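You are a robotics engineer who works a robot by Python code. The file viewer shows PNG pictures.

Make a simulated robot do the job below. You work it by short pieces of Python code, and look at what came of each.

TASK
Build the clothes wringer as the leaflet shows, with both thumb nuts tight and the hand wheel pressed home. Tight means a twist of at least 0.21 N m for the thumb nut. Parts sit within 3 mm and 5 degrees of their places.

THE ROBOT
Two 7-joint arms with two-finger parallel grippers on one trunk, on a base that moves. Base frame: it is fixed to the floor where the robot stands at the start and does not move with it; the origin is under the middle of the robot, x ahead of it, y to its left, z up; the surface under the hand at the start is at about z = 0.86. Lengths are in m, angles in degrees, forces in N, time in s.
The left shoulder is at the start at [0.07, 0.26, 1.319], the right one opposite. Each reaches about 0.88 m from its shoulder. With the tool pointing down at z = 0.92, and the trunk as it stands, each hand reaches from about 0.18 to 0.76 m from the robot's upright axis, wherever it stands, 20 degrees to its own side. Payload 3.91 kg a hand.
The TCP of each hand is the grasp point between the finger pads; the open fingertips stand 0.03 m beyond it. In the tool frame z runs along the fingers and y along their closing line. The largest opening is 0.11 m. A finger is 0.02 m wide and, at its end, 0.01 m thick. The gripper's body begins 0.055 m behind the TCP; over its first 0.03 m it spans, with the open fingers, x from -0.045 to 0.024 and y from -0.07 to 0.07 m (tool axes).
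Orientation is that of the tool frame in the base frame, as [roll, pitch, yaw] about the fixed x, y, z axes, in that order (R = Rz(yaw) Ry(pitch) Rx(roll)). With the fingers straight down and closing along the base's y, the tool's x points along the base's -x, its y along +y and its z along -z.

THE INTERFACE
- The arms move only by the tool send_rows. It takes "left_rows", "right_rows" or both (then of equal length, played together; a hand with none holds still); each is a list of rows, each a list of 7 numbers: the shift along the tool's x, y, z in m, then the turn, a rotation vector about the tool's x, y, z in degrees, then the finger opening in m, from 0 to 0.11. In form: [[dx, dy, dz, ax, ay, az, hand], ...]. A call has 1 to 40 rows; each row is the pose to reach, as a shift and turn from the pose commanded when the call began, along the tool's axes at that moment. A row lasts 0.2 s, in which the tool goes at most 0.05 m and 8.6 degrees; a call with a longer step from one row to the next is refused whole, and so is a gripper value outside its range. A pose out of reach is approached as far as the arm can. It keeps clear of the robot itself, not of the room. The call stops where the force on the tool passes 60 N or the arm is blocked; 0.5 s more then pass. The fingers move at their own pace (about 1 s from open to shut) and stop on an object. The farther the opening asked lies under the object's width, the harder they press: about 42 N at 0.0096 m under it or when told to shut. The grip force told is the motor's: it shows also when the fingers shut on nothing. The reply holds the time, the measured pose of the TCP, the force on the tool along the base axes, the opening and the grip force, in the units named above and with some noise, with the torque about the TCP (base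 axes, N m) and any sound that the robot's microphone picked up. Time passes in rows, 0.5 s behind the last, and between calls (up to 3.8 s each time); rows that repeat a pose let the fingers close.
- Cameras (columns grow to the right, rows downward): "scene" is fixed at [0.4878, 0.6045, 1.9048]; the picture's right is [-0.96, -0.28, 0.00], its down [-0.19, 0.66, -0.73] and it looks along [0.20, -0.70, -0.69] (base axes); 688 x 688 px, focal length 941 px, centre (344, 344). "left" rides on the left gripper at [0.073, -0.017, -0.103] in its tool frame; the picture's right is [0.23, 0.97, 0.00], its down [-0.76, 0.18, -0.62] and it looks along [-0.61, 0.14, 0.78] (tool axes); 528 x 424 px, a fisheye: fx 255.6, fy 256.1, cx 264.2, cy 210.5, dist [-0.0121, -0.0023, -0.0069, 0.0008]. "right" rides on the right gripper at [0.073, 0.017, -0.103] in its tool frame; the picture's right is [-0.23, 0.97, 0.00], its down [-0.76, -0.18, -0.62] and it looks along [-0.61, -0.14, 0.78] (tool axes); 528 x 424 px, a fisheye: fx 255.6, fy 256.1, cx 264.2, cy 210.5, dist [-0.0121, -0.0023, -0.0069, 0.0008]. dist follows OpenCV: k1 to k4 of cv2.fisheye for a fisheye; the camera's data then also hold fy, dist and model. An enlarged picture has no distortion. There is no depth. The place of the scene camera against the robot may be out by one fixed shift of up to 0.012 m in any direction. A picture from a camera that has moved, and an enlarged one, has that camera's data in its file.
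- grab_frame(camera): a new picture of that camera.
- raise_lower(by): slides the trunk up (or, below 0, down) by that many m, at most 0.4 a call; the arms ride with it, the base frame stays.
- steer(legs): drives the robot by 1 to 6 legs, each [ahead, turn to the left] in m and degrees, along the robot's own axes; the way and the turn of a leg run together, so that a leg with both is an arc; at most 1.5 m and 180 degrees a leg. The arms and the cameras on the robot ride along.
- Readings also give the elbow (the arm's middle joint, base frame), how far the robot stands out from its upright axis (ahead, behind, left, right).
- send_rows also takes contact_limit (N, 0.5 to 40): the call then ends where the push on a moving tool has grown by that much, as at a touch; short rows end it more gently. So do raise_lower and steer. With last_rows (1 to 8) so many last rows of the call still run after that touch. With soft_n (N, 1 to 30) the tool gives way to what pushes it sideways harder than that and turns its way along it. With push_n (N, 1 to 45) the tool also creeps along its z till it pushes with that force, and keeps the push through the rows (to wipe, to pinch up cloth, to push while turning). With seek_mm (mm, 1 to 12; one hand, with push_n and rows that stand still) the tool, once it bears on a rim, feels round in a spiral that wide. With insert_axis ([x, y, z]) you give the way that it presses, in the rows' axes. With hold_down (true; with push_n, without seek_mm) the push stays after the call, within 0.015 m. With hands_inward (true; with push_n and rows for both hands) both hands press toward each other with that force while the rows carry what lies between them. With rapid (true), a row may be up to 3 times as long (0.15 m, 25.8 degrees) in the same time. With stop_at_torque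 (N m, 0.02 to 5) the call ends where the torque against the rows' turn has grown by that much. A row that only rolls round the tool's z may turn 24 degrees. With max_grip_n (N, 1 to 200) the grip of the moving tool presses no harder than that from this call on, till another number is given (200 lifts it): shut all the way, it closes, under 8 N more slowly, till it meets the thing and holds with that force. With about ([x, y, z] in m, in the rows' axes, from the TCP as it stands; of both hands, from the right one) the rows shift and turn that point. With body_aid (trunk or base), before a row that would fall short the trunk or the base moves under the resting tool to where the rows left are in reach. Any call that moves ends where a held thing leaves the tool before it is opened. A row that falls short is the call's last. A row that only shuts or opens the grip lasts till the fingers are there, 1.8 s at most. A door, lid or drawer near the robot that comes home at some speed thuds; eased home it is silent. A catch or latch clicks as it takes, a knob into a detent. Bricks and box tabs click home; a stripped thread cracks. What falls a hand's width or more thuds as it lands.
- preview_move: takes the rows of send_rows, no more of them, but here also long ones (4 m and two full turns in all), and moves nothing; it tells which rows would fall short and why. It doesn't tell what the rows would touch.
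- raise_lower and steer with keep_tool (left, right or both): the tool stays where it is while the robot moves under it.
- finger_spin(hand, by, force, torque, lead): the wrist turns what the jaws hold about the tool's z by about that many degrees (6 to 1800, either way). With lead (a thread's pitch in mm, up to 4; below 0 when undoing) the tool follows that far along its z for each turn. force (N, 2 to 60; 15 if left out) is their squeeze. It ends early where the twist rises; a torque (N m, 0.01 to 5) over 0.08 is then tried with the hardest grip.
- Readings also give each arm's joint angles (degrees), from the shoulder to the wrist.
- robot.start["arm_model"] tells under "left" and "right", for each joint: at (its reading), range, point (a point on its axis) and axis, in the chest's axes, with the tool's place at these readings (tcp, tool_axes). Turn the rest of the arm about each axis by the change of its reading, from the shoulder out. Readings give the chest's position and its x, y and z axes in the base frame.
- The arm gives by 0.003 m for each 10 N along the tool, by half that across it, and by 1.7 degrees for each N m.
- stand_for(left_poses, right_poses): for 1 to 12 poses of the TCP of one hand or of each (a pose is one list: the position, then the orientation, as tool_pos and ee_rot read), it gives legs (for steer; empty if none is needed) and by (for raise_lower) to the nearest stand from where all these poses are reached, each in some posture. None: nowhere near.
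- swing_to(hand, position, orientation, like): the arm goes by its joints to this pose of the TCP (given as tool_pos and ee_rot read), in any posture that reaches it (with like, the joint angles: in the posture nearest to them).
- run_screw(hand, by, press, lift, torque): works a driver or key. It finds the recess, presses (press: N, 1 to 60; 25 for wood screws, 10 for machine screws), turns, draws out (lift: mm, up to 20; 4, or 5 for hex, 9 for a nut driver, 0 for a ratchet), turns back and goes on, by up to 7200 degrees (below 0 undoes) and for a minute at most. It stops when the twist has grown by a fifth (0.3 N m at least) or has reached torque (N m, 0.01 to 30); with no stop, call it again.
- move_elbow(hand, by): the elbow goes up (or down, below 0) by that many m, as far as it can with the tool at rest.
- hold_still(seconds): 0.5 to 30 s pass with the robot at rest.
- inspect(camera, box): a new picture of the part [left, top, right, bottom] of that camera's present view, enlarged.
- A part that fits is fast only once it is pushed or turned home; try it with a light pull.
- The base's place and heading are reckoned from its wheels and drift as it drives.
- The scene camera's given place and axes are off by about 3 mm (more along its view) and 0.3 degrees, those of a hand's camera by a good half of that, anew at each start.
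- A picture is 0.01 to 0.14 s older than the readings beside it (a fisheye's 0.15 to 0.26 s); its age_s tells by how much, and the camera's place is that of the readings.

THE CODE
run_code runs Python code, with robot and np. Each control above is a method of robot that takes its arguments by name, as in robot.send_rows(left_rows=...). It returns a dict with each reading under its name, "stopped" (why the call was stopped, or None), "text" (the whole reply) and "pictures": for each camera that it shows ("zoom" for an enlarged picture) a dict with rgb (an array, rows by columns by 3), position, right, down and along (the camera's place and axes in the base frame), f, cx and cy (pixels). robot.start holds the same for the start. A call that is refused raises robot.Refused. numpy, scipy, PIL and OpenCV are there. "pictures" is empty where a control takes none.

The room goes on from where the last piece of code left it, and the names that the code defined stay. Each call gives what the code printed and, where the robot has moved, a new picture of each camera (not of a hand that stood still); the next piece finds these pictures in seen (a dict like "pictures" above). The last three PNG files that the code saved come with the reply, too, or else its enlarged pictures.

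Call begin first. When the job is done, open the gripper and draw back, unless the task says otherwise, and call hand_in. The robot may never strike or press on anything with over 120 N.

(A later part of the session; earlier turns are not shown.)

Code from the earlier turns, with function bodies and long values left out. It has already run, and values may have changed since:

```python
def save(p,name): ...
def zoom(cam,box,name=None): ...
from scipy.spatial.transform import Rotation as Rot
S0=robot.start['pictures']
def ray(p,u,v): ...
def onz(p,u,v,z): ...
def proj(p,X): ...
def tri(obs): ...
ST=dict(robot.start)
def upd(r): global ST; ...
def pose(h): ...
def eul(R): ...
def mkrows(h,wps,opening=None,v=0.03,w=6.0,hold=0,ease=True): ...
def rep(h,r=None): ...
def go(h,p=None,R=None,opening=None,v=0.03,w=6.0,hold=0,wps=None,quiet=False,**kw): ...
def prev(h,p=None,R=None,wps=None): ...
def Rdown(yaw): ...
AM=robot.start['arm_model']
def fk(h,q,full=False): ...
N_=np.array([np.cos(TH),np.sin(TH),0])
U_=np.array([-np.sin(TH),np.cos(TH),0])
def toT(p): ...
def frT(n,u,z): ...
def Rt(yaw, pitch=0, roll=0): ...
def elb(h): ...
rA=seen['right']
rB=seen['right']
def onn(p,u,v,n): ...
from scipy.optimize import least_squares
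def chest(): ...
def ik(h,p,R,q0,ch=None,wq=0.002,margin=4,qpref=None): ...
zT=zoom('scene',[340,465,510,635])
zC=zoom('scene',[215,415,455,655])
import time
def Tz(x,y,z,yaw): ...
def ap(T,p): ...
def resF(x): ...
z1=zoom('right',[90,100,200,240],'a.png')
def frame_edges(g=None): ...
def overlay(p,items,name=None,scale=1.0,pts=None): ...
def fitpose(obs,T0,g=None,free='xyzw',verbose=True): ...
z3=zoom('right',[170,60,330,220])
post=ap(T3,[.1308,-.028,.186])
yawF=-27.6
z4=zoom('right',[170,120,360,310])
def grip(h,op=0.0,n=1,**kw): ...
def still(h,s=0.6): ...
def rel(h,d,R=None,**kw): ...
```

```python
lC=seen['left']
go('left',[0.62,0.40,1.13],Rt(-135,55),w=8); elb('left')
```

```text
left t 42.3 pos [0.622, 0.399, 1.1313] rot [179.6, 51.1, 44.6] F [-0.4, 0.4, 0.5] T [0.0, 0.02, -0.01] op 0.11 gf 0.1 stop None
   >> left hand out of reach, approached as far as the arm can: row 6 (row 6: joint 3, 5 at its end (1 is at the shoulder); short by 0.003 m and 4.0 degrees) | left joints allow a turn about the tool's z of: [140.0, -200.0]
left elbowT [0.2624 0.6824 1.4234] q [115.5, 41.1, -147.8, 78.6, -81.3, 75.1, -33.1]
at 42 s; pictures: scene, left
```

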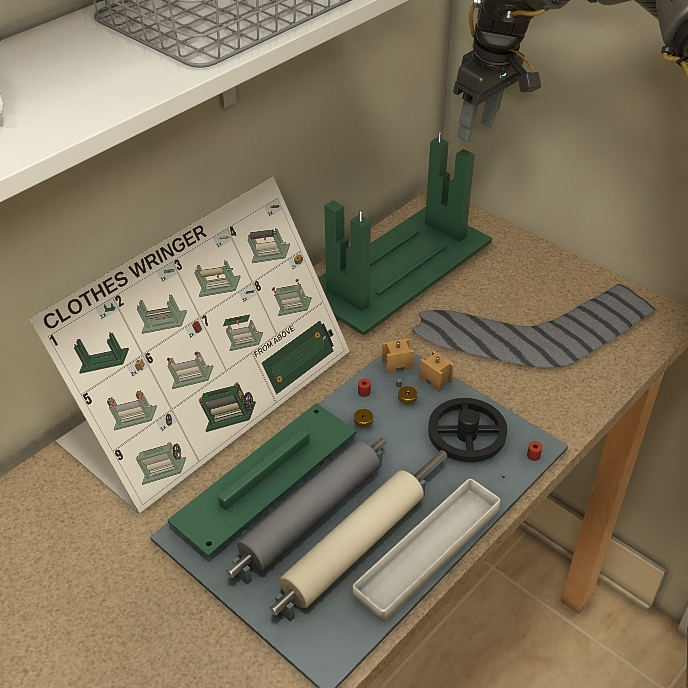

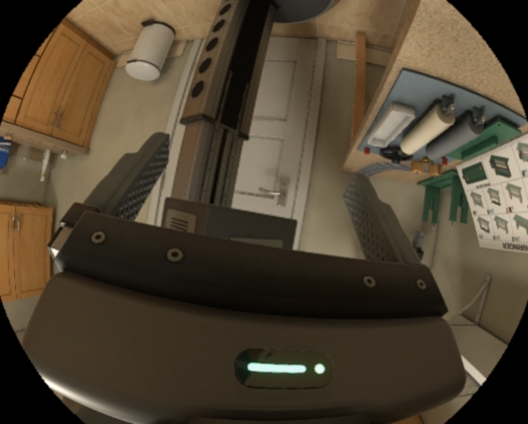

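```python
lD=seen['left']
go('left',[0.62,0.36,1.15],Rt(-100,10),w=8); elb('left')
def rodr(a,t):
    K=np.array([[0,-a[2],a[1]],[a[2],0,-a[0]],[-a[1],a[0],0]]); return np.eye(3)+np.sin(t)*K+(1-np.cos(t))*K@K
MOD={}
for h in('left','right'):
    p,R,pts,ax=fk(h,[0]*7,True); MOD[h]=(p,R,pts,ax,np.array(AM[h]['range']))
def fk2(h,q):
    p0,R0,P,A,_=MOD[h]; R=np.eye(3);t=np.zeros(3);pts=np.zeros((7,3));axs=np.zeros((7,3))
    for i in range(7):
        pts[i]=R@P[i]+t;axs[i]=R@A[i]; Ri=rodr(A[i],np.radians(q[i])); t=t+R@(P[i]-Ri@P[i]); R=R@Ri
    return R@p0+t,R@R0,pts,axs
def ik2(h,p,R,q0,ch=None,margin=3,it=60):
    c,A=ch or chest(); pl=A.T@(np.asarray(p)-c); Rl=A.T@R; rg=MOD[h][4]; lo=rg[:,0]+margin; hi=rg[:,1]-margin
    q=np.clip(np.array(q0,float),lo,hi)
    for k in range(it):
        a,B,pts,ax=fk2(h,q); e=np.r_[pl-a,0.25*Rot.from_matrix(Rl@B.T).as_rotvec()]
        if np.linalg.norm(e)<1e-4: break
        J=np.vstack([np.cross(ax,a-pts).T,0.25*ax.T]); act=np.ones(7)
        for _ in range(3):
            Ja=J*act; dq=np.degrees(Ja.T@np.linalg.solve(Ja@Ja.T+2e-4*np.eye(6),e))
            bad=((q<=lo+1e-6)&(dq<0))|((q>=hi-1e-6)&(dq>0))
            if not bad.any(): break
            act[bad]=0
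        q=np.clip(q+dq*min(1,20/np.abs(dq).max()),lo,hi)
    return q,np.linalg.norm(e),np.vstack([pts,a])@A.T+c
WALL_U=-0.53; WALL_N=1.10
def clear(pts):
    # least room of the links to right wall, back wall, shelf, table
    out=[9,9,9,9]
    for a,b,r in[(1,3,.07),(3,4,.06),(4,5,.055),(5,6,.055)]:
        for s in np.linspace(0,1,7):
            t=toT(pts[a]*(1-s)+pts[b]*s)
            d=np.array([max(0.865-t[0],0),max(-0.15-t[1],0),max(1.40-t[2],t[2]-1.60,0)])
            out=np.minimum(out,[t[1]-WALL_U-r,WALL_N-t[0]-r,np.linalg.norm(d)-r,t[2]-0.86-r])
    return out
def mkch(n,u,head,z=1.319): return frT(n,u,z),Rot.from_euler('z',head,degrees=True).as_matrix()
rng=np.random.default_rng(0)
def sols(h,p,R,ch=None,n=30):
    rg=MOD[h][4]; out=[]
    for k in range(n):
        q,e,pts=ik2(h,p,R,rng.uniform(rg[:,0],rg[:,1]),ch,it=40)
        if e<2e-4:
            m=np.minimum(q-rg[:,0],rg[:,1]-q); out.append((q,m[:6].min(),clear(pts),pts))
    return out
tg={'Lstud':(frT(.944,-.122,1.08),Rt(-27.6)),'Rstud':(frT(1.0,-.382,1.08),Rt(-27.6)),'trayIn':(frT(.972,-.252,.90),Rt(-117.6)),'rollHi':(frT(.972,-.252,1.11),Rt(-117.6))}
t0=time.time()
for base in[(.40,.05,-26),(.40,.12,-10),(.42,.12,0),(.38,.08,-10),(.45,.2,-26)]:
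  for z in(1.32,1.41):
    line=[]
    for k,(p,R) in tg.items():
        S=sols('right',p,R,mkch(*base,z),n=16)
        if not S: line.append(k+' none');continue
        b=max(S,key=lambda s:min(s[1]/250,s[2].min()))
        line.append('%s m%.0f c%.3f %s'%(k,b[1],b[2].min(),b[0].round(0).astype(int).tolist()))
    print(base,z,*line,sep='\n    ')
print(time.time()-t0)
```

```text
left t 44.2 pos [0.6193, 0.3612, 1.1504] rot [-180.0, 10.1, 79.9] F [0.5, -0.3, 0.3] T [0.03, 0.02, 0.04] op 0.11 gf 0.2 stop None
   >> left joints allow a turn about the tool's z of: [220.0, -120.0]
left elbowT [0.1506 0.7079 1.4369] q [126.3, 57.9, -121.2, 120.2, -72.9, 22.6, 51.1]
code28:26: RuntimeWarning: divide by zero encountered in scalar divide
  q=np.clip(q+dq*min(1,20/np.abs(dq).max()),lo,hi)
(0.4, 0.05, -26)
    1.32
    Lstud none
    Rstud m10 c0.041 [113, 37, -137, 75, -63, 26, 128]
    trayIn m14 c0.073 [92, 27, -133, 80, -49, 9, -123]
    rollHi m18 c0.031 [116, 31, -127, 92, -66, 21, -121]
(0.4, 0.05, -26)
    1.41
    Lstud m3 c-0.013 [87, 22, -98, 89, -81, -3, 159]
    Rstud m4 c0.025 [86, 41, -97, 63, -80, 2, 113]
    trayIn m19 c0.073 [29, 2, -6, 65, 49, -96, 48]
    rollHi m13 c0.038 [98, 34, -114, 87, -71, 8, -126]
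(0.4, 0.12, -10)
    1.32
    Lstud m3 c-0.018 [-63, 127, 54, 116, -71, 8, 167]
    Rstud m19 c0.045 [-45, 115, 20, 82, -65, 21, 118]
    trayIn m7 c0.058 [56, 65, -71, 87, -77, -13, -144]
    rollHi m14 c0.031 [-35, 133, 5, 107, -44, 22, -120]
(0.4, 0.12, -10)
    1.41
    Lstud m5 c-0.014 [87, 56, -100, 110, -79, -6, 162]
    Rstud m12 c0.043 [97, 72, -116, 74, -72, 7, 111]
    trayIn m25 c0.067 [75, 57, -122, 80, -44, -1, -137]
    rollHi m14 c0.036 [-52, 125, 18, 104, -48, 11, -123]
(0.42, 0.12, 0)
    1.32
    Lstud none
    Rstud m3 c0.043 [22, 100, -32, 88, -81, 10, 112]
    trayIn m17 c0.062 [93, 82, -130, 102, -54, -7, -134]
    rollHi m15 c0.034 [-3, 111, -10, 116, -69, 13, -126]
(0.42, 0.12, 0)
    1.41
    Lstud m3 c-0.026 [-63, 113, 37, 124, -61, -7, 169]
    Rstud m15 c0.043 [20, 95, -42, 86, -69, 6, 112]
    trayIn m33 c0.062 [65, 74, -114, 90, -42, -7, -138]
    rollHi m14 c0.043 [-18, 99, 0, 112, -70, 1, -129]
(0.38, 0.08, -10)
    1.32
    Lstud m6 c-0.014 [107, 49, -111, 111, -78, 8, 168]
    Rstud m7 c0.031 [126, 26, 140, 88, 23, 33, 167]
    trayIn m17 c0.062 [75, 60, -100, 87, -67, -6, -135]
    rollHi m5 c0.034 [-39, 142, 3, 106, -34, 25, -113]
(0.38, 0.08, -10)
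    1.41
    Lstud m4 c-0.014 [87, 49, -98, 105, -80, -5, 163]
    Rstud m8 c0.045 [-58, 131, 0, 84, -26, 26, 141]
    trayIn m23 c0.068 [76, 51, -124, 77, -45, 0, -133]
    rollHi m7 c0.038 [116, 57, -140, 100, -60, 9, -123]
(0.45, 0.2, -26)
    1.32
    Lstud m4 c-0.013 [104, 45, -107, 110, -80, 7, 155]
    Rstud m8 c0.044 [109, 52, -127, 62, -76, 20, 100]
    trayIn m25 c0.071 [88, 49, -122, 82, -56, 3, -144]
    rollHi m10 c0.027 [123, 49, -137, 95, -67, 19, -137]
(0.45, 0.2, -26)
    1.41
    Lstud m3 c-0.013 [86, 46, -97, 104, -81, -5, 150]
    Rstud m8 c0.041 [89, 53, -105, 55, -76, 9, 94]
    trayIn m17 c0.073 [28, 11, 6, 64, 66, -98, 16]
    rollHi m6 c0.030 [-59, 141, 19, 96, -38, 19, -128]
10.276185512542725
at 44 s; pictures: scene, left
```

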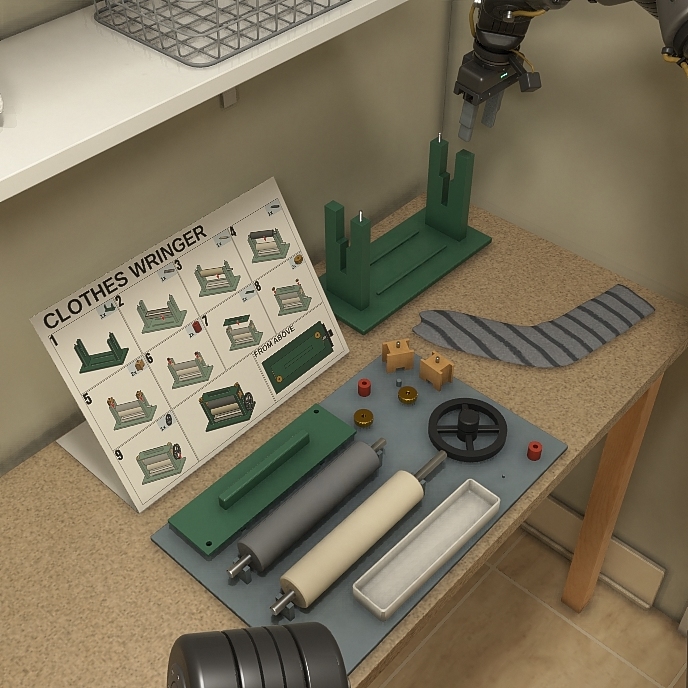

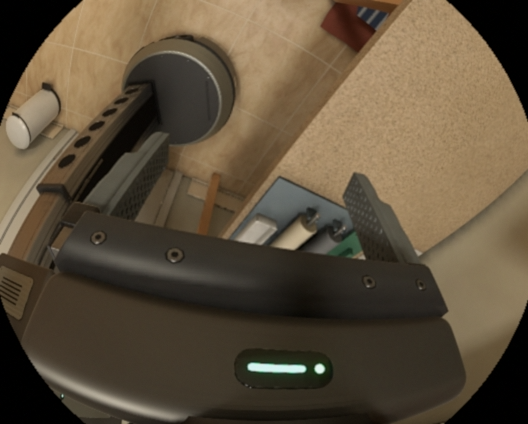

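```python
for n,(p,u,v,z) in dict(cab1=(lD,115,57,0),cab2=(lD,62,22,0),bin=(lD,158,24,0),door1=(lD,325,40,0),door2=(lD,190,40,0),cab3=(lC,18,90,0)).items(): print(n,toT(onz(p,u,v,z)))
def onu(p,u,v,uu):
    o,d=ray(p,u,v); return o+d*(uu-o@U_)/(d@U_)
print('handle',toT(onu(lD,275,192,-0.48)),'chest low',onz(lD,296,222,1.15))
print('robot T',toT([*ST['robot x, y, heading'][:2],0]))
qd=[60,10,0,45,0,-100,0]
for base in[(.31,.06,-26),(.34,.06,-26),(.32,.10,-20),(.34,.12,-35)]:
    print(base)
    for k,(p,R) in tg.items():
        q,e,pts=ik2('right',p,R,qd,mkch(*base,1.42));print('  ',k,q.round(0),round(e,4),clear(pts))
```

```text
cab1 [-1.4243 -0.5835  0.    ]
cab2 [-1.4851  0.1065  0.    ]
bin [-0.7434 -0.305   0.    ]
door1 [ 0.3497 -0.5477  0.    ]
door2 [-0.5968 -0.545   0.    ]
cab3 [-1.3845  0.9249  0.    ]
handle [ 0.2073 -0.48    1.0194] chest low [-0.2384 -1.152   1.15  ]
robot T [0.1682 0.0833 0.    ]
(0.31, 0.06, -26)
   Lstud [  42.   -5.   -6.   72.   -0. -112.    9.] 0.0178 [0.2604 0.0942 0.0857 0.2318]
   Rstud [  56.   14.   10.   43.   -6. -101.  -10.] 0.0 [0.093  0.0449 0.1812 0.3   ]
   trayIn [ 52.  -0.  11.  22.  29. -71.  58.] 0.0 [0.223 0.073 0.187 0.12 ]
   rollHi [  49.    4.    3.   65.   -0. -112.   86.] 0.0178 [0.2221 0.0635 0.0954 0.2649]
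(0.34, 0.06, -26)
   Lstud [  36.   -3.  -12.   81.   12. -112.    2.] 0.0362 [0.2604 0.0996 0.0998 0.2013]
   Rstud [  50.   13.   13.   57.   -6. -108.  -12.] 0.0 [0.093  0.0449 0.1938 0.2752]
   trayIn [ 42.  -1.   6.  42.  36. -82.  52.] 0.0 [0.223 0.073 0.222 0.12 ]
   rollHi [  42.    3.    8.   75.   -8. -112.   91.] 0.0396 [0.2219 0.0652 0.1069 0.2317]
(0.32, 0.1, -20)
   Lstud [  33.    4.   -3.   85.   12. -112.   -2.] 0.0425 [0.3093 0.102  0.105  0.1909]
   Rstud [  50.   22.   20.   53.   -6. -106.  -16.] 0.0 [0.093  0.0449 0.1786 0.2869]
   trayIn [ 41.   6.  14.  42.  35. -82.  48.] 0.0 [0.223  0.073  0.2198 0.12  ]
   rollHi [  41.   10.   15.   75.   -6. -112.   85.] 0.0397 [0.2208 0.0642 0.107  0.2332]
(0.34, 0.12, -35)
   Lstud [  43.   -8.   -8.   70.   -0. -112.    4.] 0.0134 [0.3126 0.0954 0.083  0.2374]
   Rstud [ 70.  12.   4.  16.  -6. -86. -14.] 0.0001 [0.093  0.045  0.1407 0.3   ]
   trayIn [ 57.   1.   1.  10.   0. -67.  82.] 0.0037 [0.2236 0.0768 0.1678 0.1215]
   rollHi [  52.    1.    1.   61.   -0. -112.   82.] 0.0038 [0.2226 0.0707 0.0895 0.2793]
at 44 s; pictures: none, as the robot has not moved
```

```python
go('right',[0.60,-0.47,1.15],Rt(-25,8),opening=0.06); elb('right'); print(ST['stands out'])
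r=upd(robot.steer(legs=[[0,100],[0.38,0],[0,-100]])); print(r['text'])
def baseT():
    x,y,h=ST['robot x, y, heading']; return toT([x,y,0])[:2],h
print(baseT())
```

```text
right t 46.9 pos [0.6022, -0.4685, 1.1492] rot [180.0, 8.0, 155.1] F [0.3, -0.7, 0.7] T [0.01, 0.01, 0.03] op 0.0601 gf 0.1 stop None
   >> right joints allow a turn about the tool's z of: [0.0, -340.0]
right elbowT [ 0.5915 -0.3289  1.5231] q [-24.2, 127.7, 11.8, 124.7, -54.5, 10.4, 167.9]
[0.506, 0.284, 0.644, 0.64]
time_s: 57.8
left_tool_pos: [0.5479, 0.735, 1.1503]
left_ee_rot: [-180.0, 10.1, 80.5]
left_force: [0.6, 0.2, -0.1]
left_ft_torque: [-0.02, 0.0, 0.02]
left_opening: 0.11
left_gripper_force: 0.1
left_joint angles: [125.9, 57.8, -120.9, 120.1, -72.9, 22.4, 50.9]
left_elbow: [0.3702, 0.9413, 1.4377]
right_tool_pos: [0.5373, -0.0951, 1.1489]
right_ee_rot: [-179.9, 8.1, 155.7]
right_force: [0.1, -0.3, 0.3]
right_ft_torque: [0.02, -0.05, -0.02]
right_opening: 0.0601
right_gripper_force: 0.0
right_joint angles: [-24.1, 127.7, 11.8, 124.6, -54.5, 10.5, 167.7]
right_elbow: [0.3198, -0.1818, 1.5234]
trunk travel left (down, up): [-0.829, 0.111]
robot x, y, heading: [0.1197, 0.3698, 1.0]
stands out: [0.506, 0.284, 0.645, 0.639]
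chest position: [0.1183, 0.3696, 1.3201]
chest axes: [[0.9999, 0.0125, -0.0002], [-0.0125, 0.9999, -0.0003], [0.0002, 0.0003, 1.0]]
(array([-0.0559,  0.3847]), 1.0)
at 58 s; pictures: scene, right, left
```

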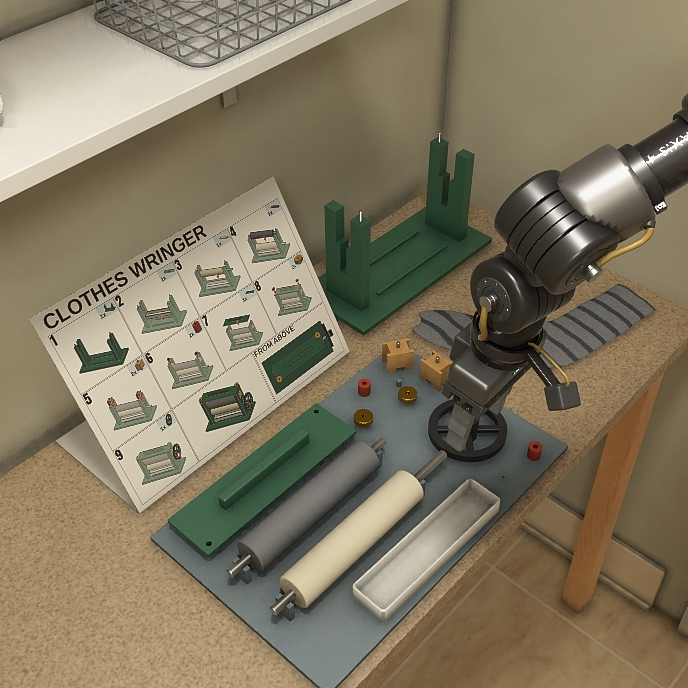

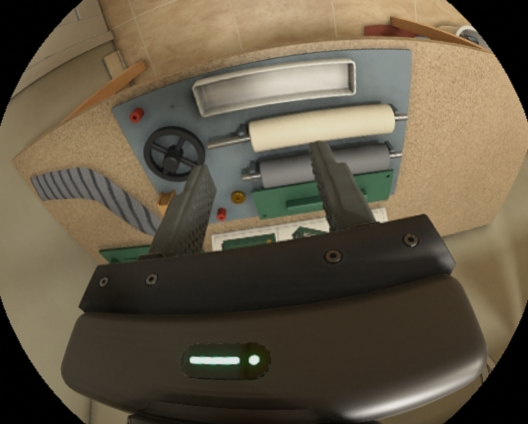

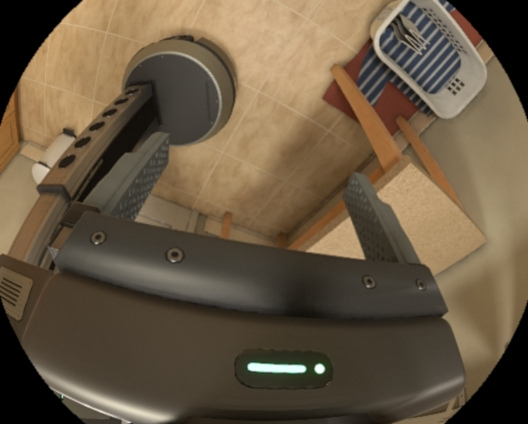

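```python
r=upd(robot.raise_lower(by=0.10)); print(ST['chest position'],ST['trunk travel left (down, up)'])
def fkw(h,q):
    c,A=chest(); p,R,pts,_=fk2(h,q); return A@p+c,A@R,pts@A.T+c
def swing(h,q=None,p=None,R=None):
    if p is None: p,R,_=fkw(h,q)
    r=upd(robot.swing_to(hand=h,position=[float(x) for x in p],orientation=eul(R),**({'like':[float(x) for x in q]} if q is not None else {}))); rep(h,r); elb(h); return r
qr=[25,12,0,100,0,-80,0]
for h in('right','left'):
    p,R,pts=fkw(h,qr);print(h,toT(p),toT(pts[3]))
    q0=np.array(ST[h+'_joint angles'])
    for s in np.linspace(0,1,6):
        p,R,pts=fkw(h,q0*(1-s)+np.array(qr)*s);print('   ',toT(p),toT(pts[3]))
```

```text
[0.1209, 0.3693, 1.4178] [-0.929, 0.011]
right [0.7004 0.3528 1.1162] [0.3254 0.1982 1.0955]
    [0.5267 0.1536 1.2478] [ 0.3703 -0.0221  1.6213]
    [0.6122 0.1652 1.2551] [ 0.3394 -0.1157  1.5073]
    [0.6826 0.1515 1.2618] [ 0.3191 -0.1371  1.3631]
    [0.7251 0.1455 1.2294] [ 0.3157 -0.081   1.2249]
    [0.7347 0.2037 1.163 ] [0.3232 0.0399 1.1281]
    [0.7004 0.3528 1.1162] [0.3254 0.1982 1.0955]
left [0.3641 1.0143 1.116 ] [0.0183 0.8022 1.0954]
    [0.1667 0.9022 1.2492] [-0.0793  1.0078  1.5364]
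    [0.3353 0.8176 1.2701] [0.0051 1.0032 1.4884]
    [0.4529 0.7328 1.3408] [0.0677 0.9835 1.403 ]
    [0.5105 0.7623 1.4043] [0.0938 0.9443 1.2955]
    [0.4967 0.9057 1.3389] [0.0768 0.8836 1.1858]
    [0.3641 1.0143 1.116 ] [0.0183 0.8022 1.0954]
at 60 s; pictures: scene, right, left
```

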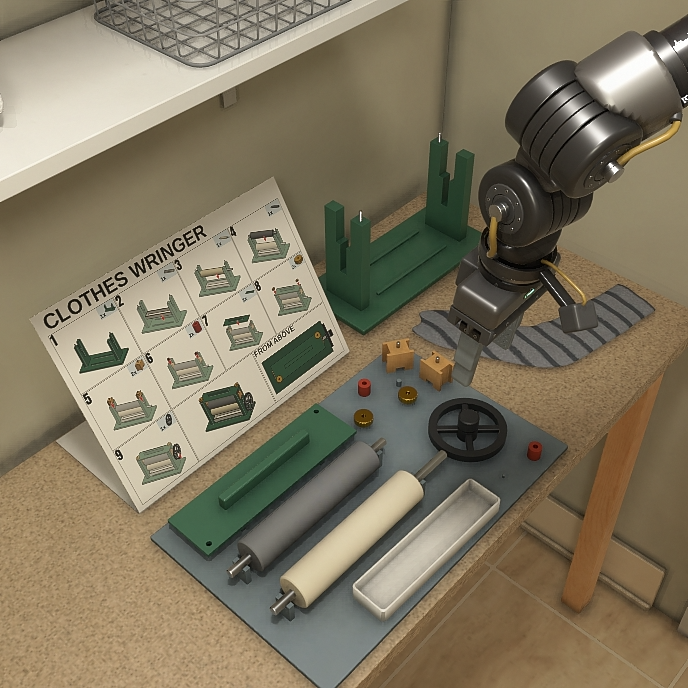

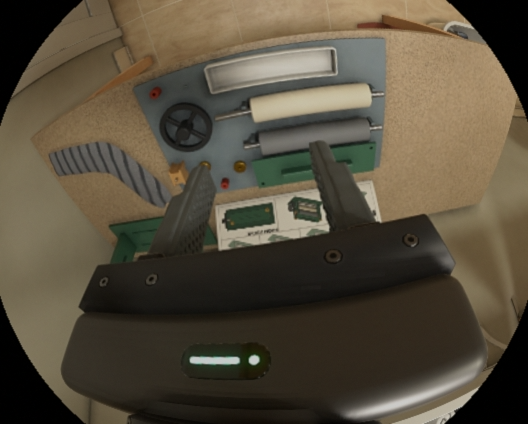

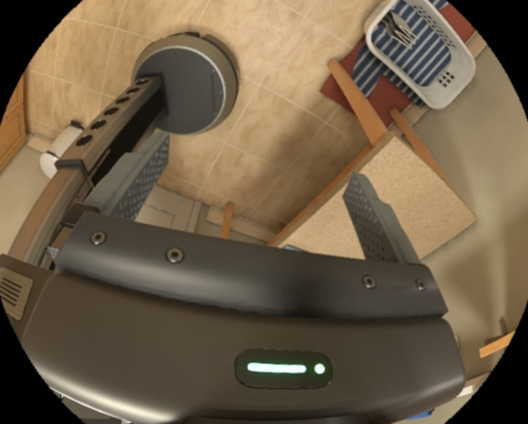

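```python
upd(robot.steer(legs=[[-0.12,0]]))
swing('right',qr); swing('left',[10,12,0,125,0,-85,0]); print(ST['stands out'],baseT())
```

```text
right t 65.7 pos [0.6607, 0.005, 1.119] rot [-164.7, 44.6, -173.3] F [0.1, 0.2, -0.3] T [0.0, 0.04, 0.0] op 0.0601 gf 0.1 stop None
right elbowT [0.2162 0.1407 1.0941] q [24.6, 11.9, 0.4, 100.8, -0.6, -80.2, 0.1]
left t 69.9 pos [0.5471, 0.7124, 1.1337] rot [162.0, 48.8, 169.0] F [0.2, -0.5, -0.4] T [-0.01, -0.02, 0.01] op 0.11 gf 0.0 stop None
left elbowT [-0.1642  0.8348  1.1308] q [25.6, 33.7, -45.0, 123.4, 81.7, -87.8, -35.6]
[0.687, 0.284, 0.532, 0.417] (array([-0.1613,  0.3322]), 0.7)
at 70 s; pictures: scene, right, left
```

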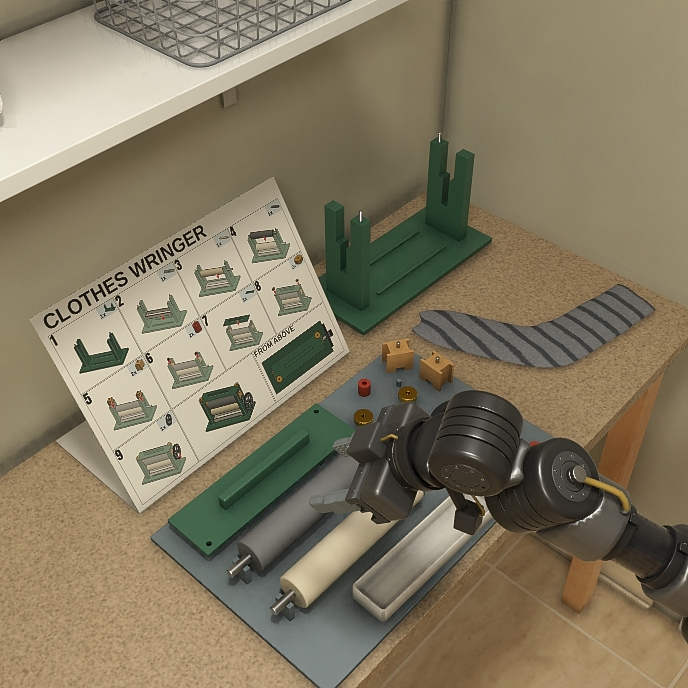

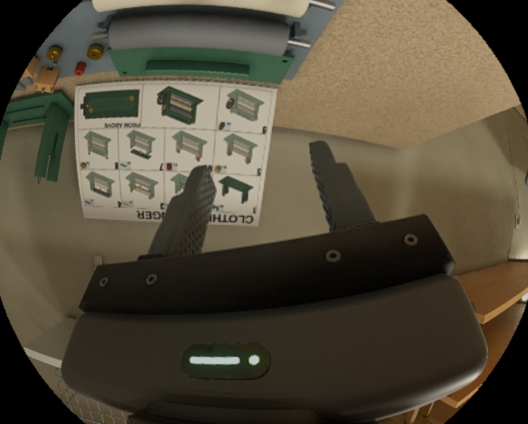

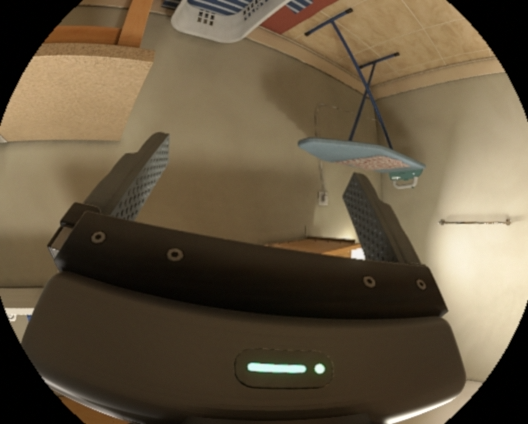

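```python
swing('left',[-25,14,0,128,0,5,0])
def Ttool(h):
    p,R=pose(h);T=np.eye(4);T[:3,:3]=R;T[:3,3]=p;return T
CAMN={'left':dict(p=[0.073,-0.017,-0.103]),'right':dict(p=[0.073,0.017,-0.103])}
def camtool(h,p):
    T=Ttool(h);R=T[:3,:3]
    return R.T@(p['position']-T[:3,3]),R.T@np.array([p['right'],p['down'],p['along']]).T
def finger_edges(op):
    E=[]
    for s in(-1,1):
        y=s*op/2
        E+=[((.01,y,-.03),(.01,y,.03)),((-.01,y,-.03),(-.01,y,.03)),((.01,y,.03),(-.01,y,.03)),((.01,y,.03),(.01,y+s*.01,.03))]
    return E
FP=[]
for op in(0.06,0.02):
    grip('right',op,2); z=zoom('right',[170,115,360,260]); FP.append((z,Ttool('right'),ST['right_opening'])); print(camtool('right',z))
    overlay(z,[(Ttool('right'),finger_edges(ST['right_opening']),(255,255,0))],'f%d.png'%len(FP),scale=1.6)
print({k:v for k,v in z.items() if k!='rgb'})
```

```text
Traceback (most recent call last):
  File "code33", line 2, in <module>
    swing('left',[-25,14,0,128,0,5,0])
    ~~~~~^^^^^^^^^^^^^^^^^^^^^^^^^^^^^
  File "code31", line 7, in swing
    r=upd(robot.swing_to(hand=h,position=[float(x) for x in p],orientation=eul(R),**({'like':[float(x) for x in q]} if q is not None else {}))); rep(h,r); elb(h); return r
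          ~~~~~~~~~~~~~~^^^^^^^^^^^^^^^^^^^^^^^^^^^^^^^^^^^^^^^^^^^^^^^^^^^^^^^^^^^^^^^^^^^^^^^^^^^^^^^^^^^^^^^^^^^^^^^^^^^^^^^^^^^^^^^^^^^^^^
Refused: it found no way there; nothing moved
at 70 s; pictures: scene
```

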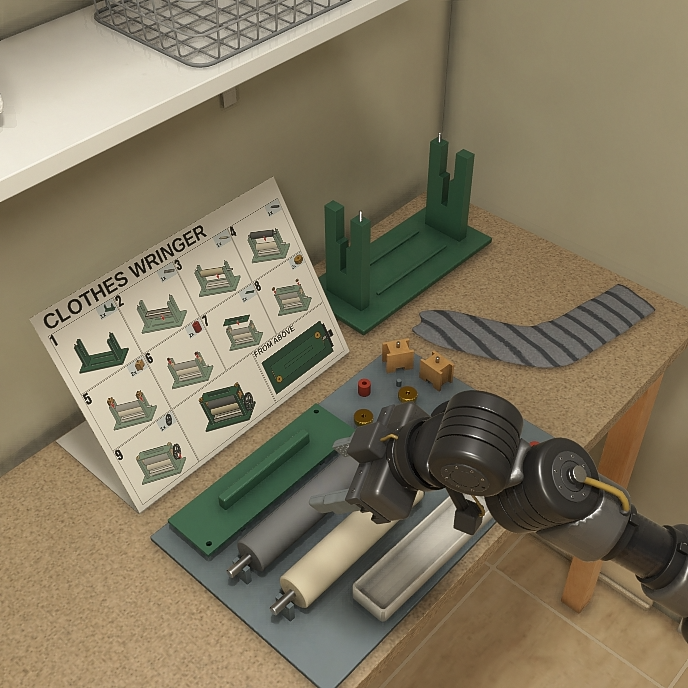

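```python
for q in([-10,15,0,115,0,-10,0],[0,20,-10,110,20,-20,0],[10,20,-10,100,20,-30,0]):
    try: swing('left',q); break
    except robot.Refused as e: print(q,e)
print(ST['stands out'])
def Ttool(h):
    p,R=pose(h);T=np.eye(4);T[:3,:3]=R;T[:3,3]=p;return T
def camtool(h,p):
    T=Ttool(h);R=T[:3,:3]
    return R.T@(p['position']-T[:3,3]),R.T@np.array([p['right'],p['down'],p['along']]).T
def finger_edges(op):
    E=[]
    for s in(-1,1):
        y=s*op/2
        E+=[((.01,y,-.03),(.01,y,.03)),((-.01,y,-.03),(-.01,y,.03)),((.01,y,.03),(-.01,y,.03)),((.01,y,.03),(.01,y+s*.01,.03))]
    return E
FP=[]
for op in(0.06,0.02):
    grip('right',op,2); z=zoom('right',[185,110,345,270]); FP.append((z,Ttool('right'),ST['right_opening'])); print(camtool('right',z))
    overlay(z,[(Ttool('right'),finger_edges(ST['right_opening']),(255,255,0))],'f%d.png'%len(FP),scale=1.6)
print({k:v for k,v in z.items() if k!='rgb'})
```

```text
[-10, 15, 0, 115, 0, -10, 0] it found no way there; nothing moved
left t 75.2 pos [0.5808, 0.739, 1.129] rot [80.4, 77.0, 90.0] F [-0.2, -0.5, 0.7] T [0.0, -0.02, -0.03] op 0.11 gf 0.1 stop None
left elbowT [0.1378 0.689  1.3266] q [79.1, -14.7, 127.9, 104.5, 82.1, -114.9, 139.4]
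[0.687, 0.284, 0.434, 0.417]
right t 75.7 pos [0.6599, 0.0051, 1.1189] rot [-164.6, 44.6, -173.5] F [0.3, -0.9, -0.7] T [0.0, 0.01, 0.04] op 0.0601 gf 0.1 stop None
   >> right joints allow a turn about the tool's z of: [170.0, -290.0]
(array([ 0.0732,  0.0153, -0.1027]), array([[-0.2256, -0.7624, -0.6066],
       [ 0.9743, -0.1765, -0.1403],
       [-0.0001, -0.6226,  0.7825]]))
right t 76.7 pos [0.6601, 0.0052, 1.1187] rot [-164.6, 44.6, -173.5] F [1.2, -0.1, 0.7] T [-0.02, 0.02, -0.01] op 0.02 gf 0.0 stop None
   >> right joints allow a turn about the tool's z of: [170.0, -290.0]
(array([ 0.0732,  0.0152, -0.1028]), array([[-0.2255, -0.7624, -0.6065],
       [ 0.9743, -0.1765, -0.1402],
       [-0.0001, -0.6225,  0.7826]]))
{'position': array([0.5373, 0.0334, 1.135 ]), 'right': array([ 0.2336,  0.972 , -0.0258]), 'down': array([0.0885, 0.0052, 0.996 ]), 'along': array([ 0.9683, -0.2349, -0.0848]), 'f': 768.5, 'cx': 261.0, 'cy': 335.0, 'age_s': 0.173}
at 77 s; pictures: scene, right, left, f1.png, f2.png
```

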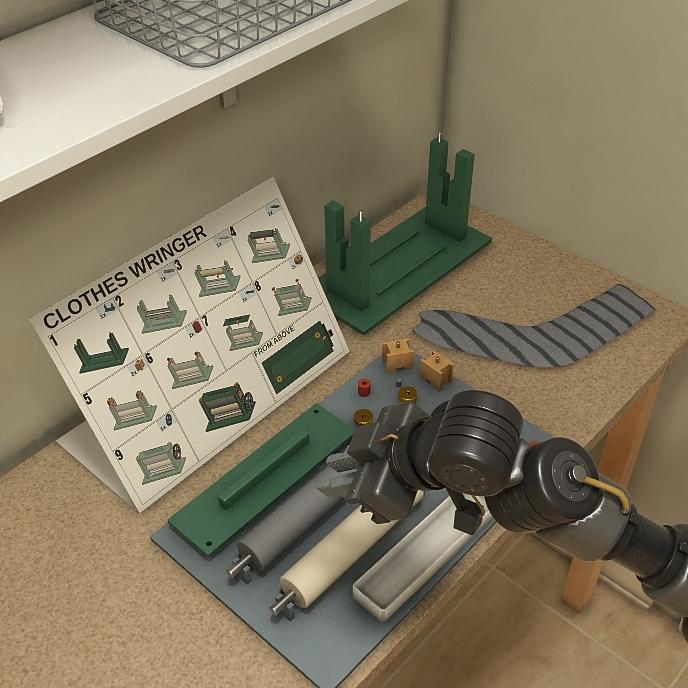

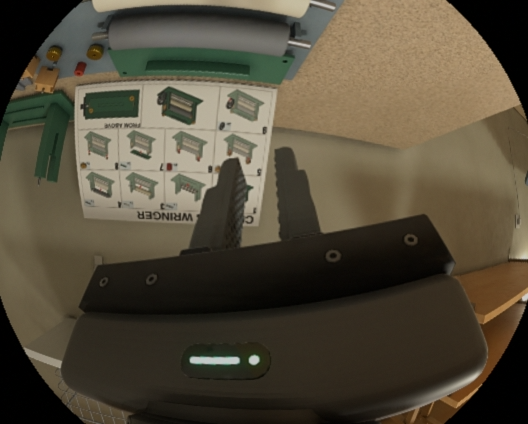

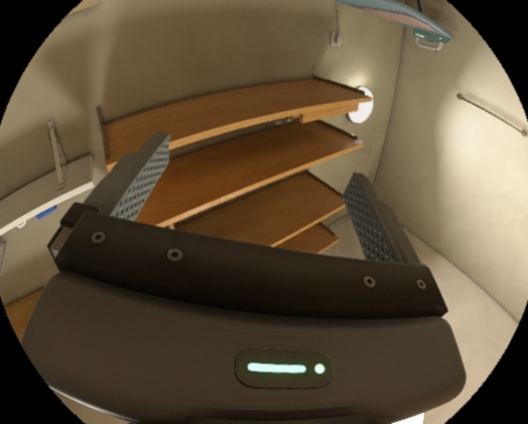

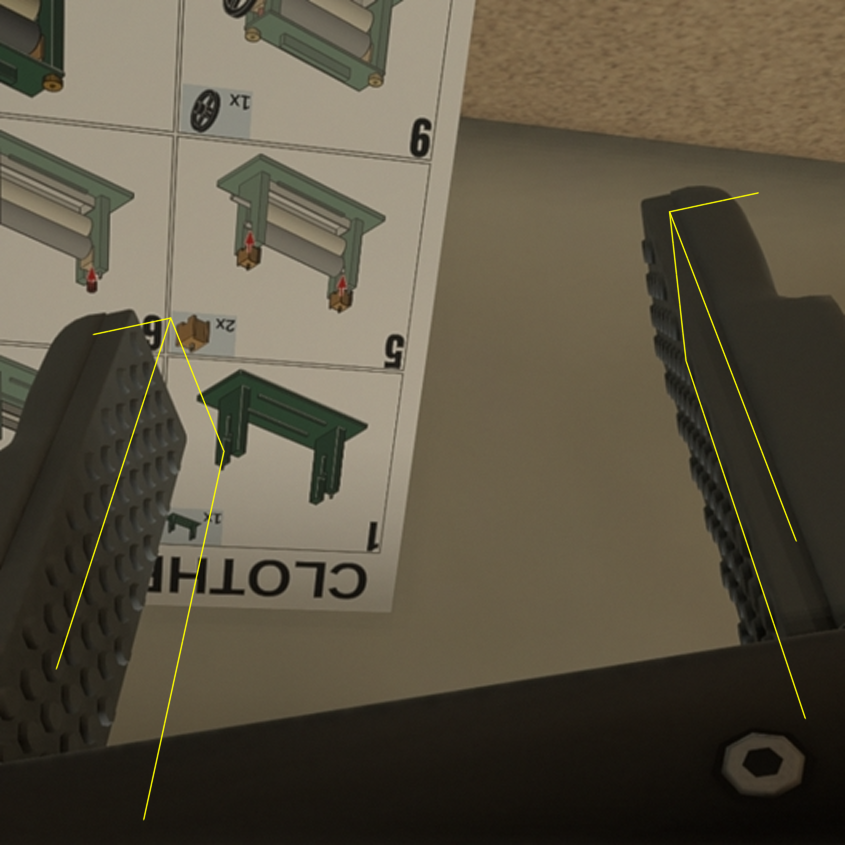

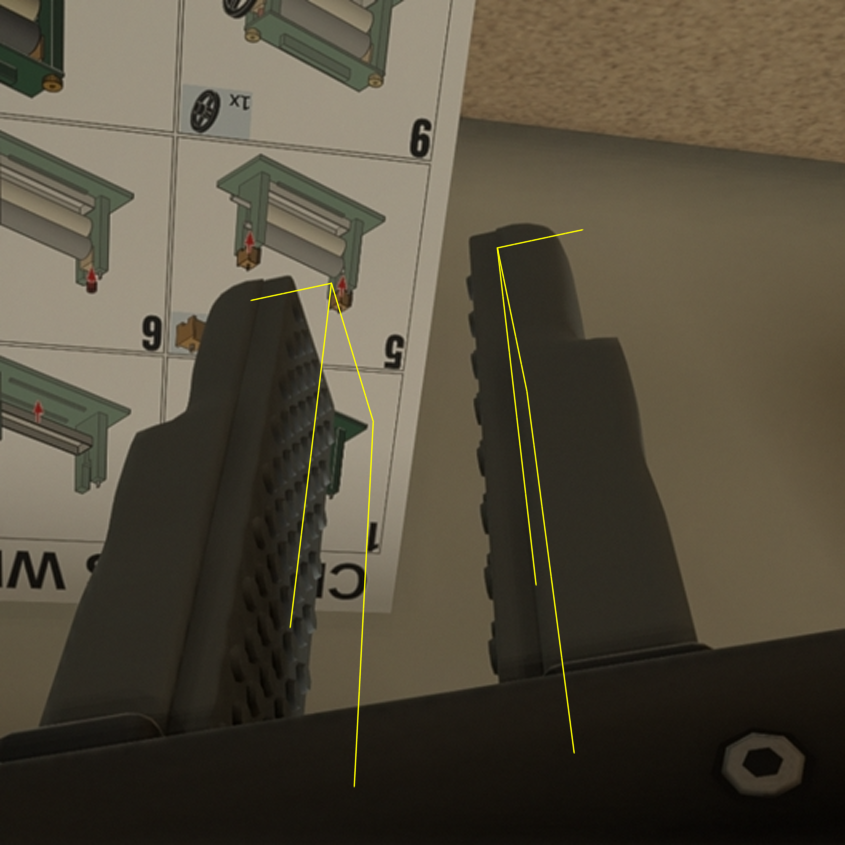

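```python
print(fkw('left',ST['left_joint angles'])[0],ST['left_tool_pos'])
for q in([25,15,0,100,0,-70,0],[35,25,0,90,0,-60,0]):
    try: swing('left',q); break
    except robot.Refused as e: print(q,e)
print(ST['stands out'])
```

```text
[0.5821 0.7399 1.1281] [0.5809, 0.7391, 1.1288]
left t 80.9 pos [0.6725, 0.7717, 1.148] rot [156.8, 53.4, 168.1] F [0.8, -0.4, 0.6] T [-0.02, 0.0, 0.02] op 0.11 gf 0.0 stop None
left elbowT [-0.1299  0.8233  1.1295] q [26.9, 26.5, -9.2, 99.3, -16.2, -68.8, 28.3]
[0.715, 0.284, 0.497, 0.417]
at 81 s; pictures: scene, left
```

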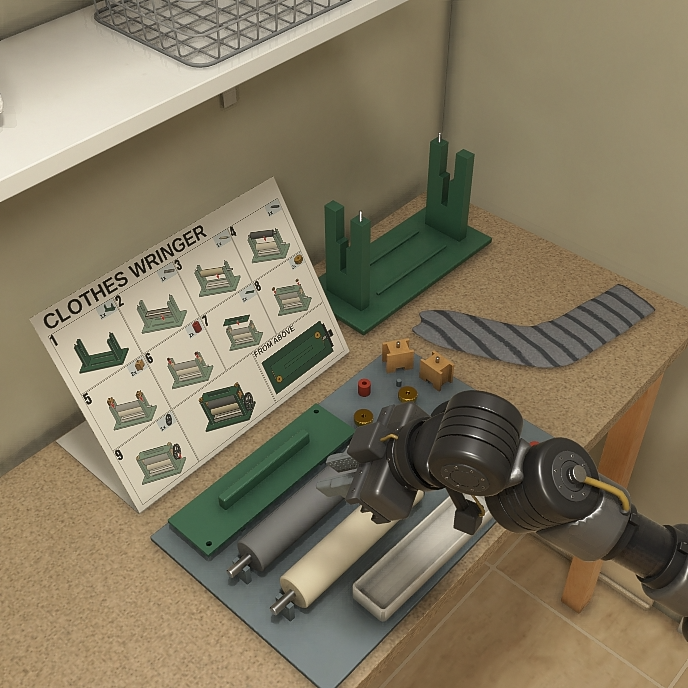

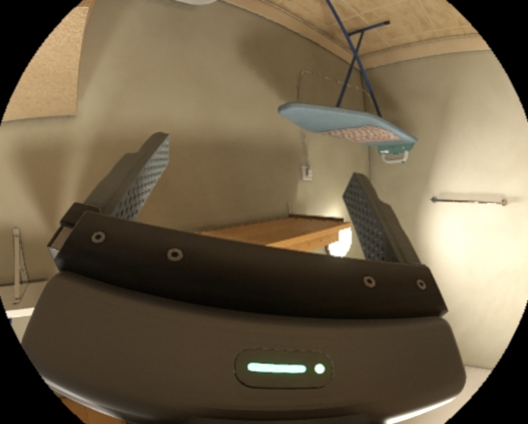

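```python
p,R,_=fkw('left',[-20,24,0,122,0,-20,0]); print(p,eul(R))
r=prev('left',p,R)
if 'every row' in r['text']:
    go('left',p,R); elb('left')
print(ST['stands out'])
def ct(p,pos,rot):
    R=Rot.from_euler('xyz',rot,degrees=True).as_matrix(); Rc=R.T@np.array([p['right'],p['down'],p['along']]).T
    return R.T@(p['position']-np.array(pos)),Rot.from_matrix(Rc).as_euler('xyz',degrees=True)
print(ct(S0['right'],[0.338,-0.515,1.1153],[-179.9,0,-179.9]))
print(ct(rA,[0.5618,-0.496,1.1879],[-179.4,55.1,168.6]))
print(ct(rB,[0.6041,-0.4897,1.273],[178.2,85.0,166.1]))
print(ct(z1,[0.6424,-0.4889,1.1415],[179.8,11.8,165.0]))
print(ct(z3,[0.6644,-0.7544,1.1157],[179.9,10.1,152.4]))
print(ct(z4,[0.6719,-0.7544,1.0176],[179.9,7.9,152.3]))
print(ct(z,ST['right_tool_pos'],ST['right_ee_rot']))
```

```text
[0.468  0.7143 1.0764] [112.2192512879461, 65.63602151339641, 106.18186094527512]
every row is in reach
left t 83.0 pos [0.4695, 0.714, 1.077] rot [111.4, 65.7, 105.5] F [-0.2, 0.8, -0.2] T [-0.02, 0.03, -0.01] op 0.11 gf 0.2 stop None
   >> left joints allow a turn about the tool's z of: [180.0, -170.0]
left elbowT [-0.3775  0.7602  1.1179] q [-17.6, 36.9, -16.4, 121.9, 18.7, -20.3, 3.2]
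[0.686, 0.284, 0.561, 0.417]
(array([ 0.0733,  0.0182, -0.1036]), array([-38.4916,  -0.0017, 103.3125]))
(array([ 0.0722,  0.0168, -0.1041]), array([-38.6416,  -0.0311, 103.1652]))
(array([ 0.0716,  0.0173, -0.104 ]), array([-38.5267,  -0.0129, 103.0785]))
(array([ 0.0713,  0.0182, -0.1038]), array([-38.4544,  -0.0535, 103.1402]))
(array([ 0.072 ,  0.0166, -0.1027]), array([-38.5033,  -0.0631, 103.2055]))
(array([ 0.0736,  0.0163, -0.1018]), array([-38.5246,   0.0024, 103.1615]))
(array([ 0.0729,  0.0152, -0.1025]), array([-38.406 ,  -0.0866, 103.0718]))
at 83 s; pictures: scene, left
```

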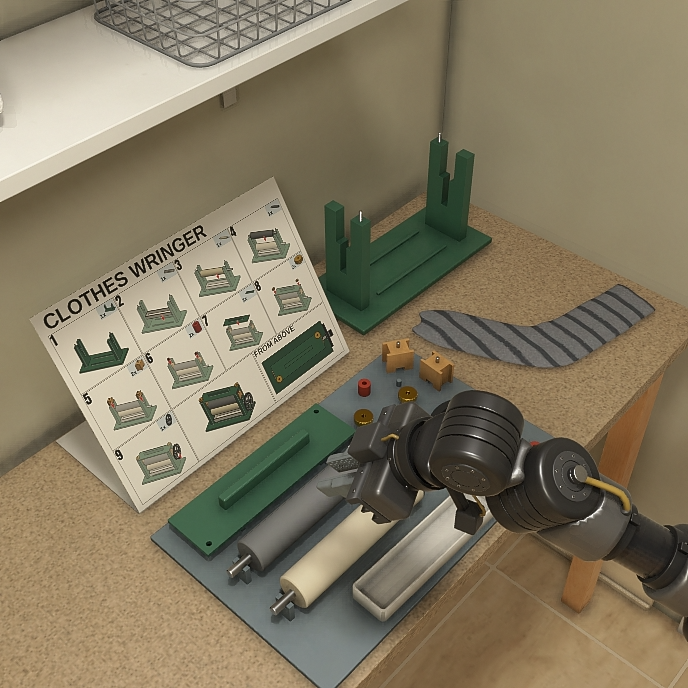

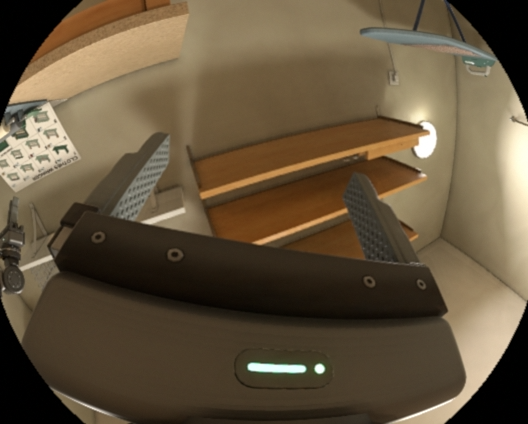

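```python
CAL={'right':(np.array([0.0724,0.0192,-0.1044]),Rot.from_euler('xyz',[-38.5,-0.04,103.15],degrees=True).as_matrix())}
def fixcam(h,p,T=None):
    T=Ttool(h) if T is None else T; pc,Rc=CAL[h]; q=dict(p); R=T[:3,:3]@Rc
    q['position']=ap(T,pc);q['right'],q['down'],q['along']=R.T; q['T']=T; return q
def hz(h,box,name=None): return fixcam(h,zoom(h,box,name))
def hg(h): return fixcam(h,robot.grab_frame(camera=h)['pictures'][h])
def vheight(p,top,bot,z0):
    B=onz(p,*bot,z0); s=least_squares(lambda x:proj(p,B+[0,0,x[0]])-top,[0.02]); return B,s.x[0]
ZM=0.863
B,hT=vheight(zT,(175,597),(175,636),ZM); print('tray h',hT,toT(B))
C=[onz(zT,u,v,ZM+hT) for u,v in[(46,490),(527,50),(654,138),(175,602)]]
print([toT(c) for c in C],[np.linalg.norm(C[i]-C[(i+1)%4]) for i in range(4)],toT(np.mean(C,0)))
for zz in(0.889,):
    for n,(u,v) in dict(cAx0=(167,562),cAx1=(655,111),cB0=(227,506),cB1=(561,195),gAx0=(42,455),gAx1=(481,75),gB0=(103,403),gB1=(437,111)).items(): print(n,toT(onz(zC,u,v,zz)))
print('cradle',vheight(zC,(216,556),(218,591),ZM))
print(np.linalg.norm(onz(zC,189,472,.889)-onz(zC,266,541,.889)))
```

```text
tray h 0.022258543912971156 [0.5439 0.2767 0.863 ]
[array([0.5974, 0.2759, 0.8853]), array([0.5912, 0.039 , 0.8853]), array([0.5378, 0.0404, 0.8853]), array([0.5432, 0.2784, 0.8853])] [np.float64(0.236946958322361), np.float64(0.05346798494149339), np.float64(0.23804556030095056), np.float64(0.0542758957456505)] [0.5674 0.1584 0.8853]
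cAx0 [0.6426 0.3669 0.889 ]
cAx1 [0.6426 0.0331 0.889 ]
cB0 [0.6428 0.3307 0.889 ]
cB1 [0.6437 0.104  0.889 ]
gAx0 [0.7202 0.3669 0.889 ]
gAx1 [0.7205 0.0728 0.889 ]
gB0 [0.7199 0.3306 0.889 ]
gB1 [0.7213 0.1048 0.889 ]
cradle (array([0.7194, 0.0383, 0.863 ]), np.float64(0.028107869783987785))
0.048138312613456136
at 83 s; pictures: none, as the robot has not moved
```

```python
def wrap(a): return (a+180)%360-180
def drive_to(n,u,head,back=False,**kw):
    x,y,h=ST['robot x, y, heading']; d=frT(n,u,0)[:2]-[x,y]; L=float(np.linalg.norm(d)); legs=[]
    if L>0.005:
        a=np.degrees(np.arctan2(d[1],d[0]))+(180 if back else 0)
        legs+=[[0,float(wrap(a-h))],[-L if back else L,0]]; h=a
    legs.append([0,float(wrap(head-h))]); legs=[l for l in legs if abs(l[0])+abs(l[1])>0.003 and not(l[0]==0 and abs(l[1])<0.3)]
    print('legs',np.round(legs,3).tolist()); r=upd(robot.steer(legs=legs,**kw)); print(baseT(),r['stopped'],ST['stands out']); return r
YT=-26.2
trayc=frT(0.565,0.176,0.88)
for b in[(-0.10,0.06,15),(-0.05,0.06,15),(-0.10,0.08,10)]:
    for zz in(0.893,1.0,1.1):
        q,e,pts=ik2('right',[trayc[0],trayc[1],zz],Rt(YT+90),qd,mkch(*b,1.418));print(b,zz,q.round(0),round(e,4),toT(pts[3]))
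```

```text
(-0.1, 0.06, 15) 0.893 [ 28.   6.  13.  63. -25. -92. -38.] 0.0 [0.3091 0.01   1.1022]
(-0.1, 0.06, 15) 1.0 [  31.    2.   19.   81.  -22. -112.  -45.] 0.0001 [0.3027 0.0391 1.1091]
(-0.1, 0.06, 15) 1.1 [  32.    2.   15.   90.  -14. -112.  -51.] 0.062 [0.3165 0.0204 1.1103]
(-0.05, 0.06, 15) 0.893 [ 21.   2.  13.  75. -24. -97. -38.] 0.0 [0.3116 0.0044 1.0772]
(-0.05, 0.06, 15) 1.0 [  23.    3.    6.   91.   -0. -112.  -56.] 0.0145 [0.3189 0.009  1.0816]
(-0.05, 0.06, 15) 1.1 [  22.   -1.   13.  102.  -13. -112.  -50.] 0.0804 [ 0.3197 -0.0031  1.0786]
(-0.1, 0.08, 10) 0.893 [ 31.   5.   9.  59. -26. -91. -38.] 0.0 [0.3091 0.0118 1.1111]
(-0.1, 0.08, 10) 1.0 [  33.   -0.   16.   77.  -26. -111.  -43.] 0.0001 [0.3007 0.0421 1.1172]
(-0.1, 0.08, 10) 1.1 [  34.    1.   10.   87.  -11. -112.  -53.] 0.0567 [0.3166 0.0218 1.1196]
at 83 s; pictures: none, as the robot has not moved
```

```python
drive_to(-0.11,0.06,15,back=True)
print(toT(pose('right')[0]))
r=prev('right',[trayc[0],trayc[1],0.985],Rt(YT+90))
if 'every row' in r['text']:
    go('right',[trayc[0],trayc[1],0.985],Rt(YT+90),opening=0.08); elb('right')
```

```text
legs [[0.0, 73.782], [-0.277, 0.0], [0.0, -59.482]]
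(array([-0.1105,  0.0629]), 13.8) None [0.686, 0.284, 0.561, 0.416]
[0.6269 0.2003 1.1196]
every row is in reach
right t 93.7 pos [0.5859, -0.0924, 0.9847] rot [180.0, -0.3, -116.0] F [1.2, 0.1, 0.3] T [0.03, -0.01, 0.01] op 0.0799 gf 0.2 stop None
   >> right joints allow a turn about the tool's z of: [0.0, -170.0]
right elbowT [0.3026 0.037  1.1167] q [33.0, 2.6, 18.9, 73.9, -27.3, -108.0, -41.2]
at 94 s; pictures: scene, right, left
```

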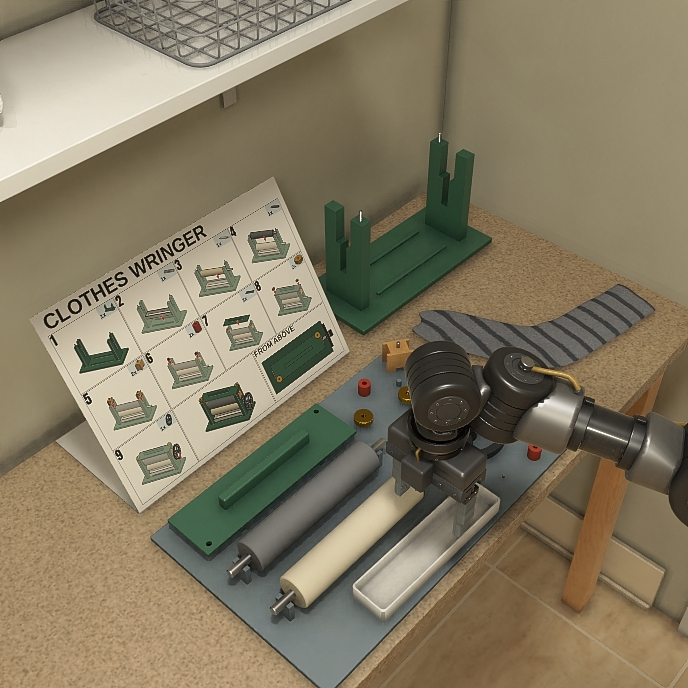

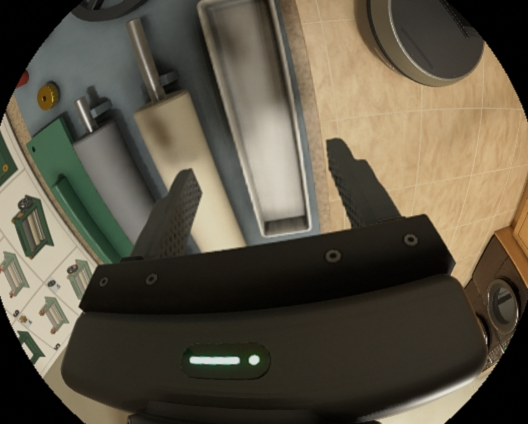

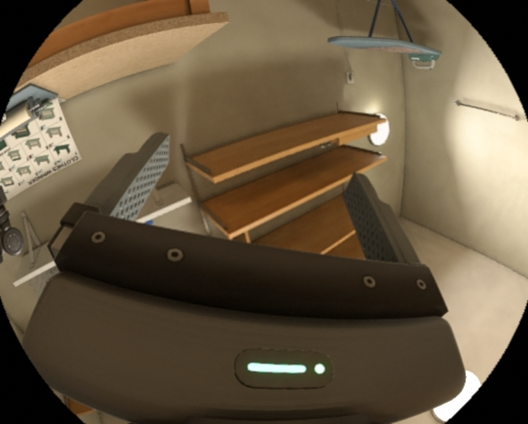

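```python
rel('right',-0.012*U_+[0,0,0.005],quiet=True); rep('right')
t1=hz('right',[180,0,300,110],'a.png'); t2=hz('right',[235,160,335,260],'b.png'); t0=hg('right')
```

```text
right t 94.4 pos [0.5815, -0.1044, 0.9914] rot [-180.0, 0.2, -116.2] F [0.8, -1.2, -0.8] T [0.02, 0.01, 0.0] op 0.0799 gf 0.0 stop None
at 94 s; pictures: scene, right, a.png, b.png
```

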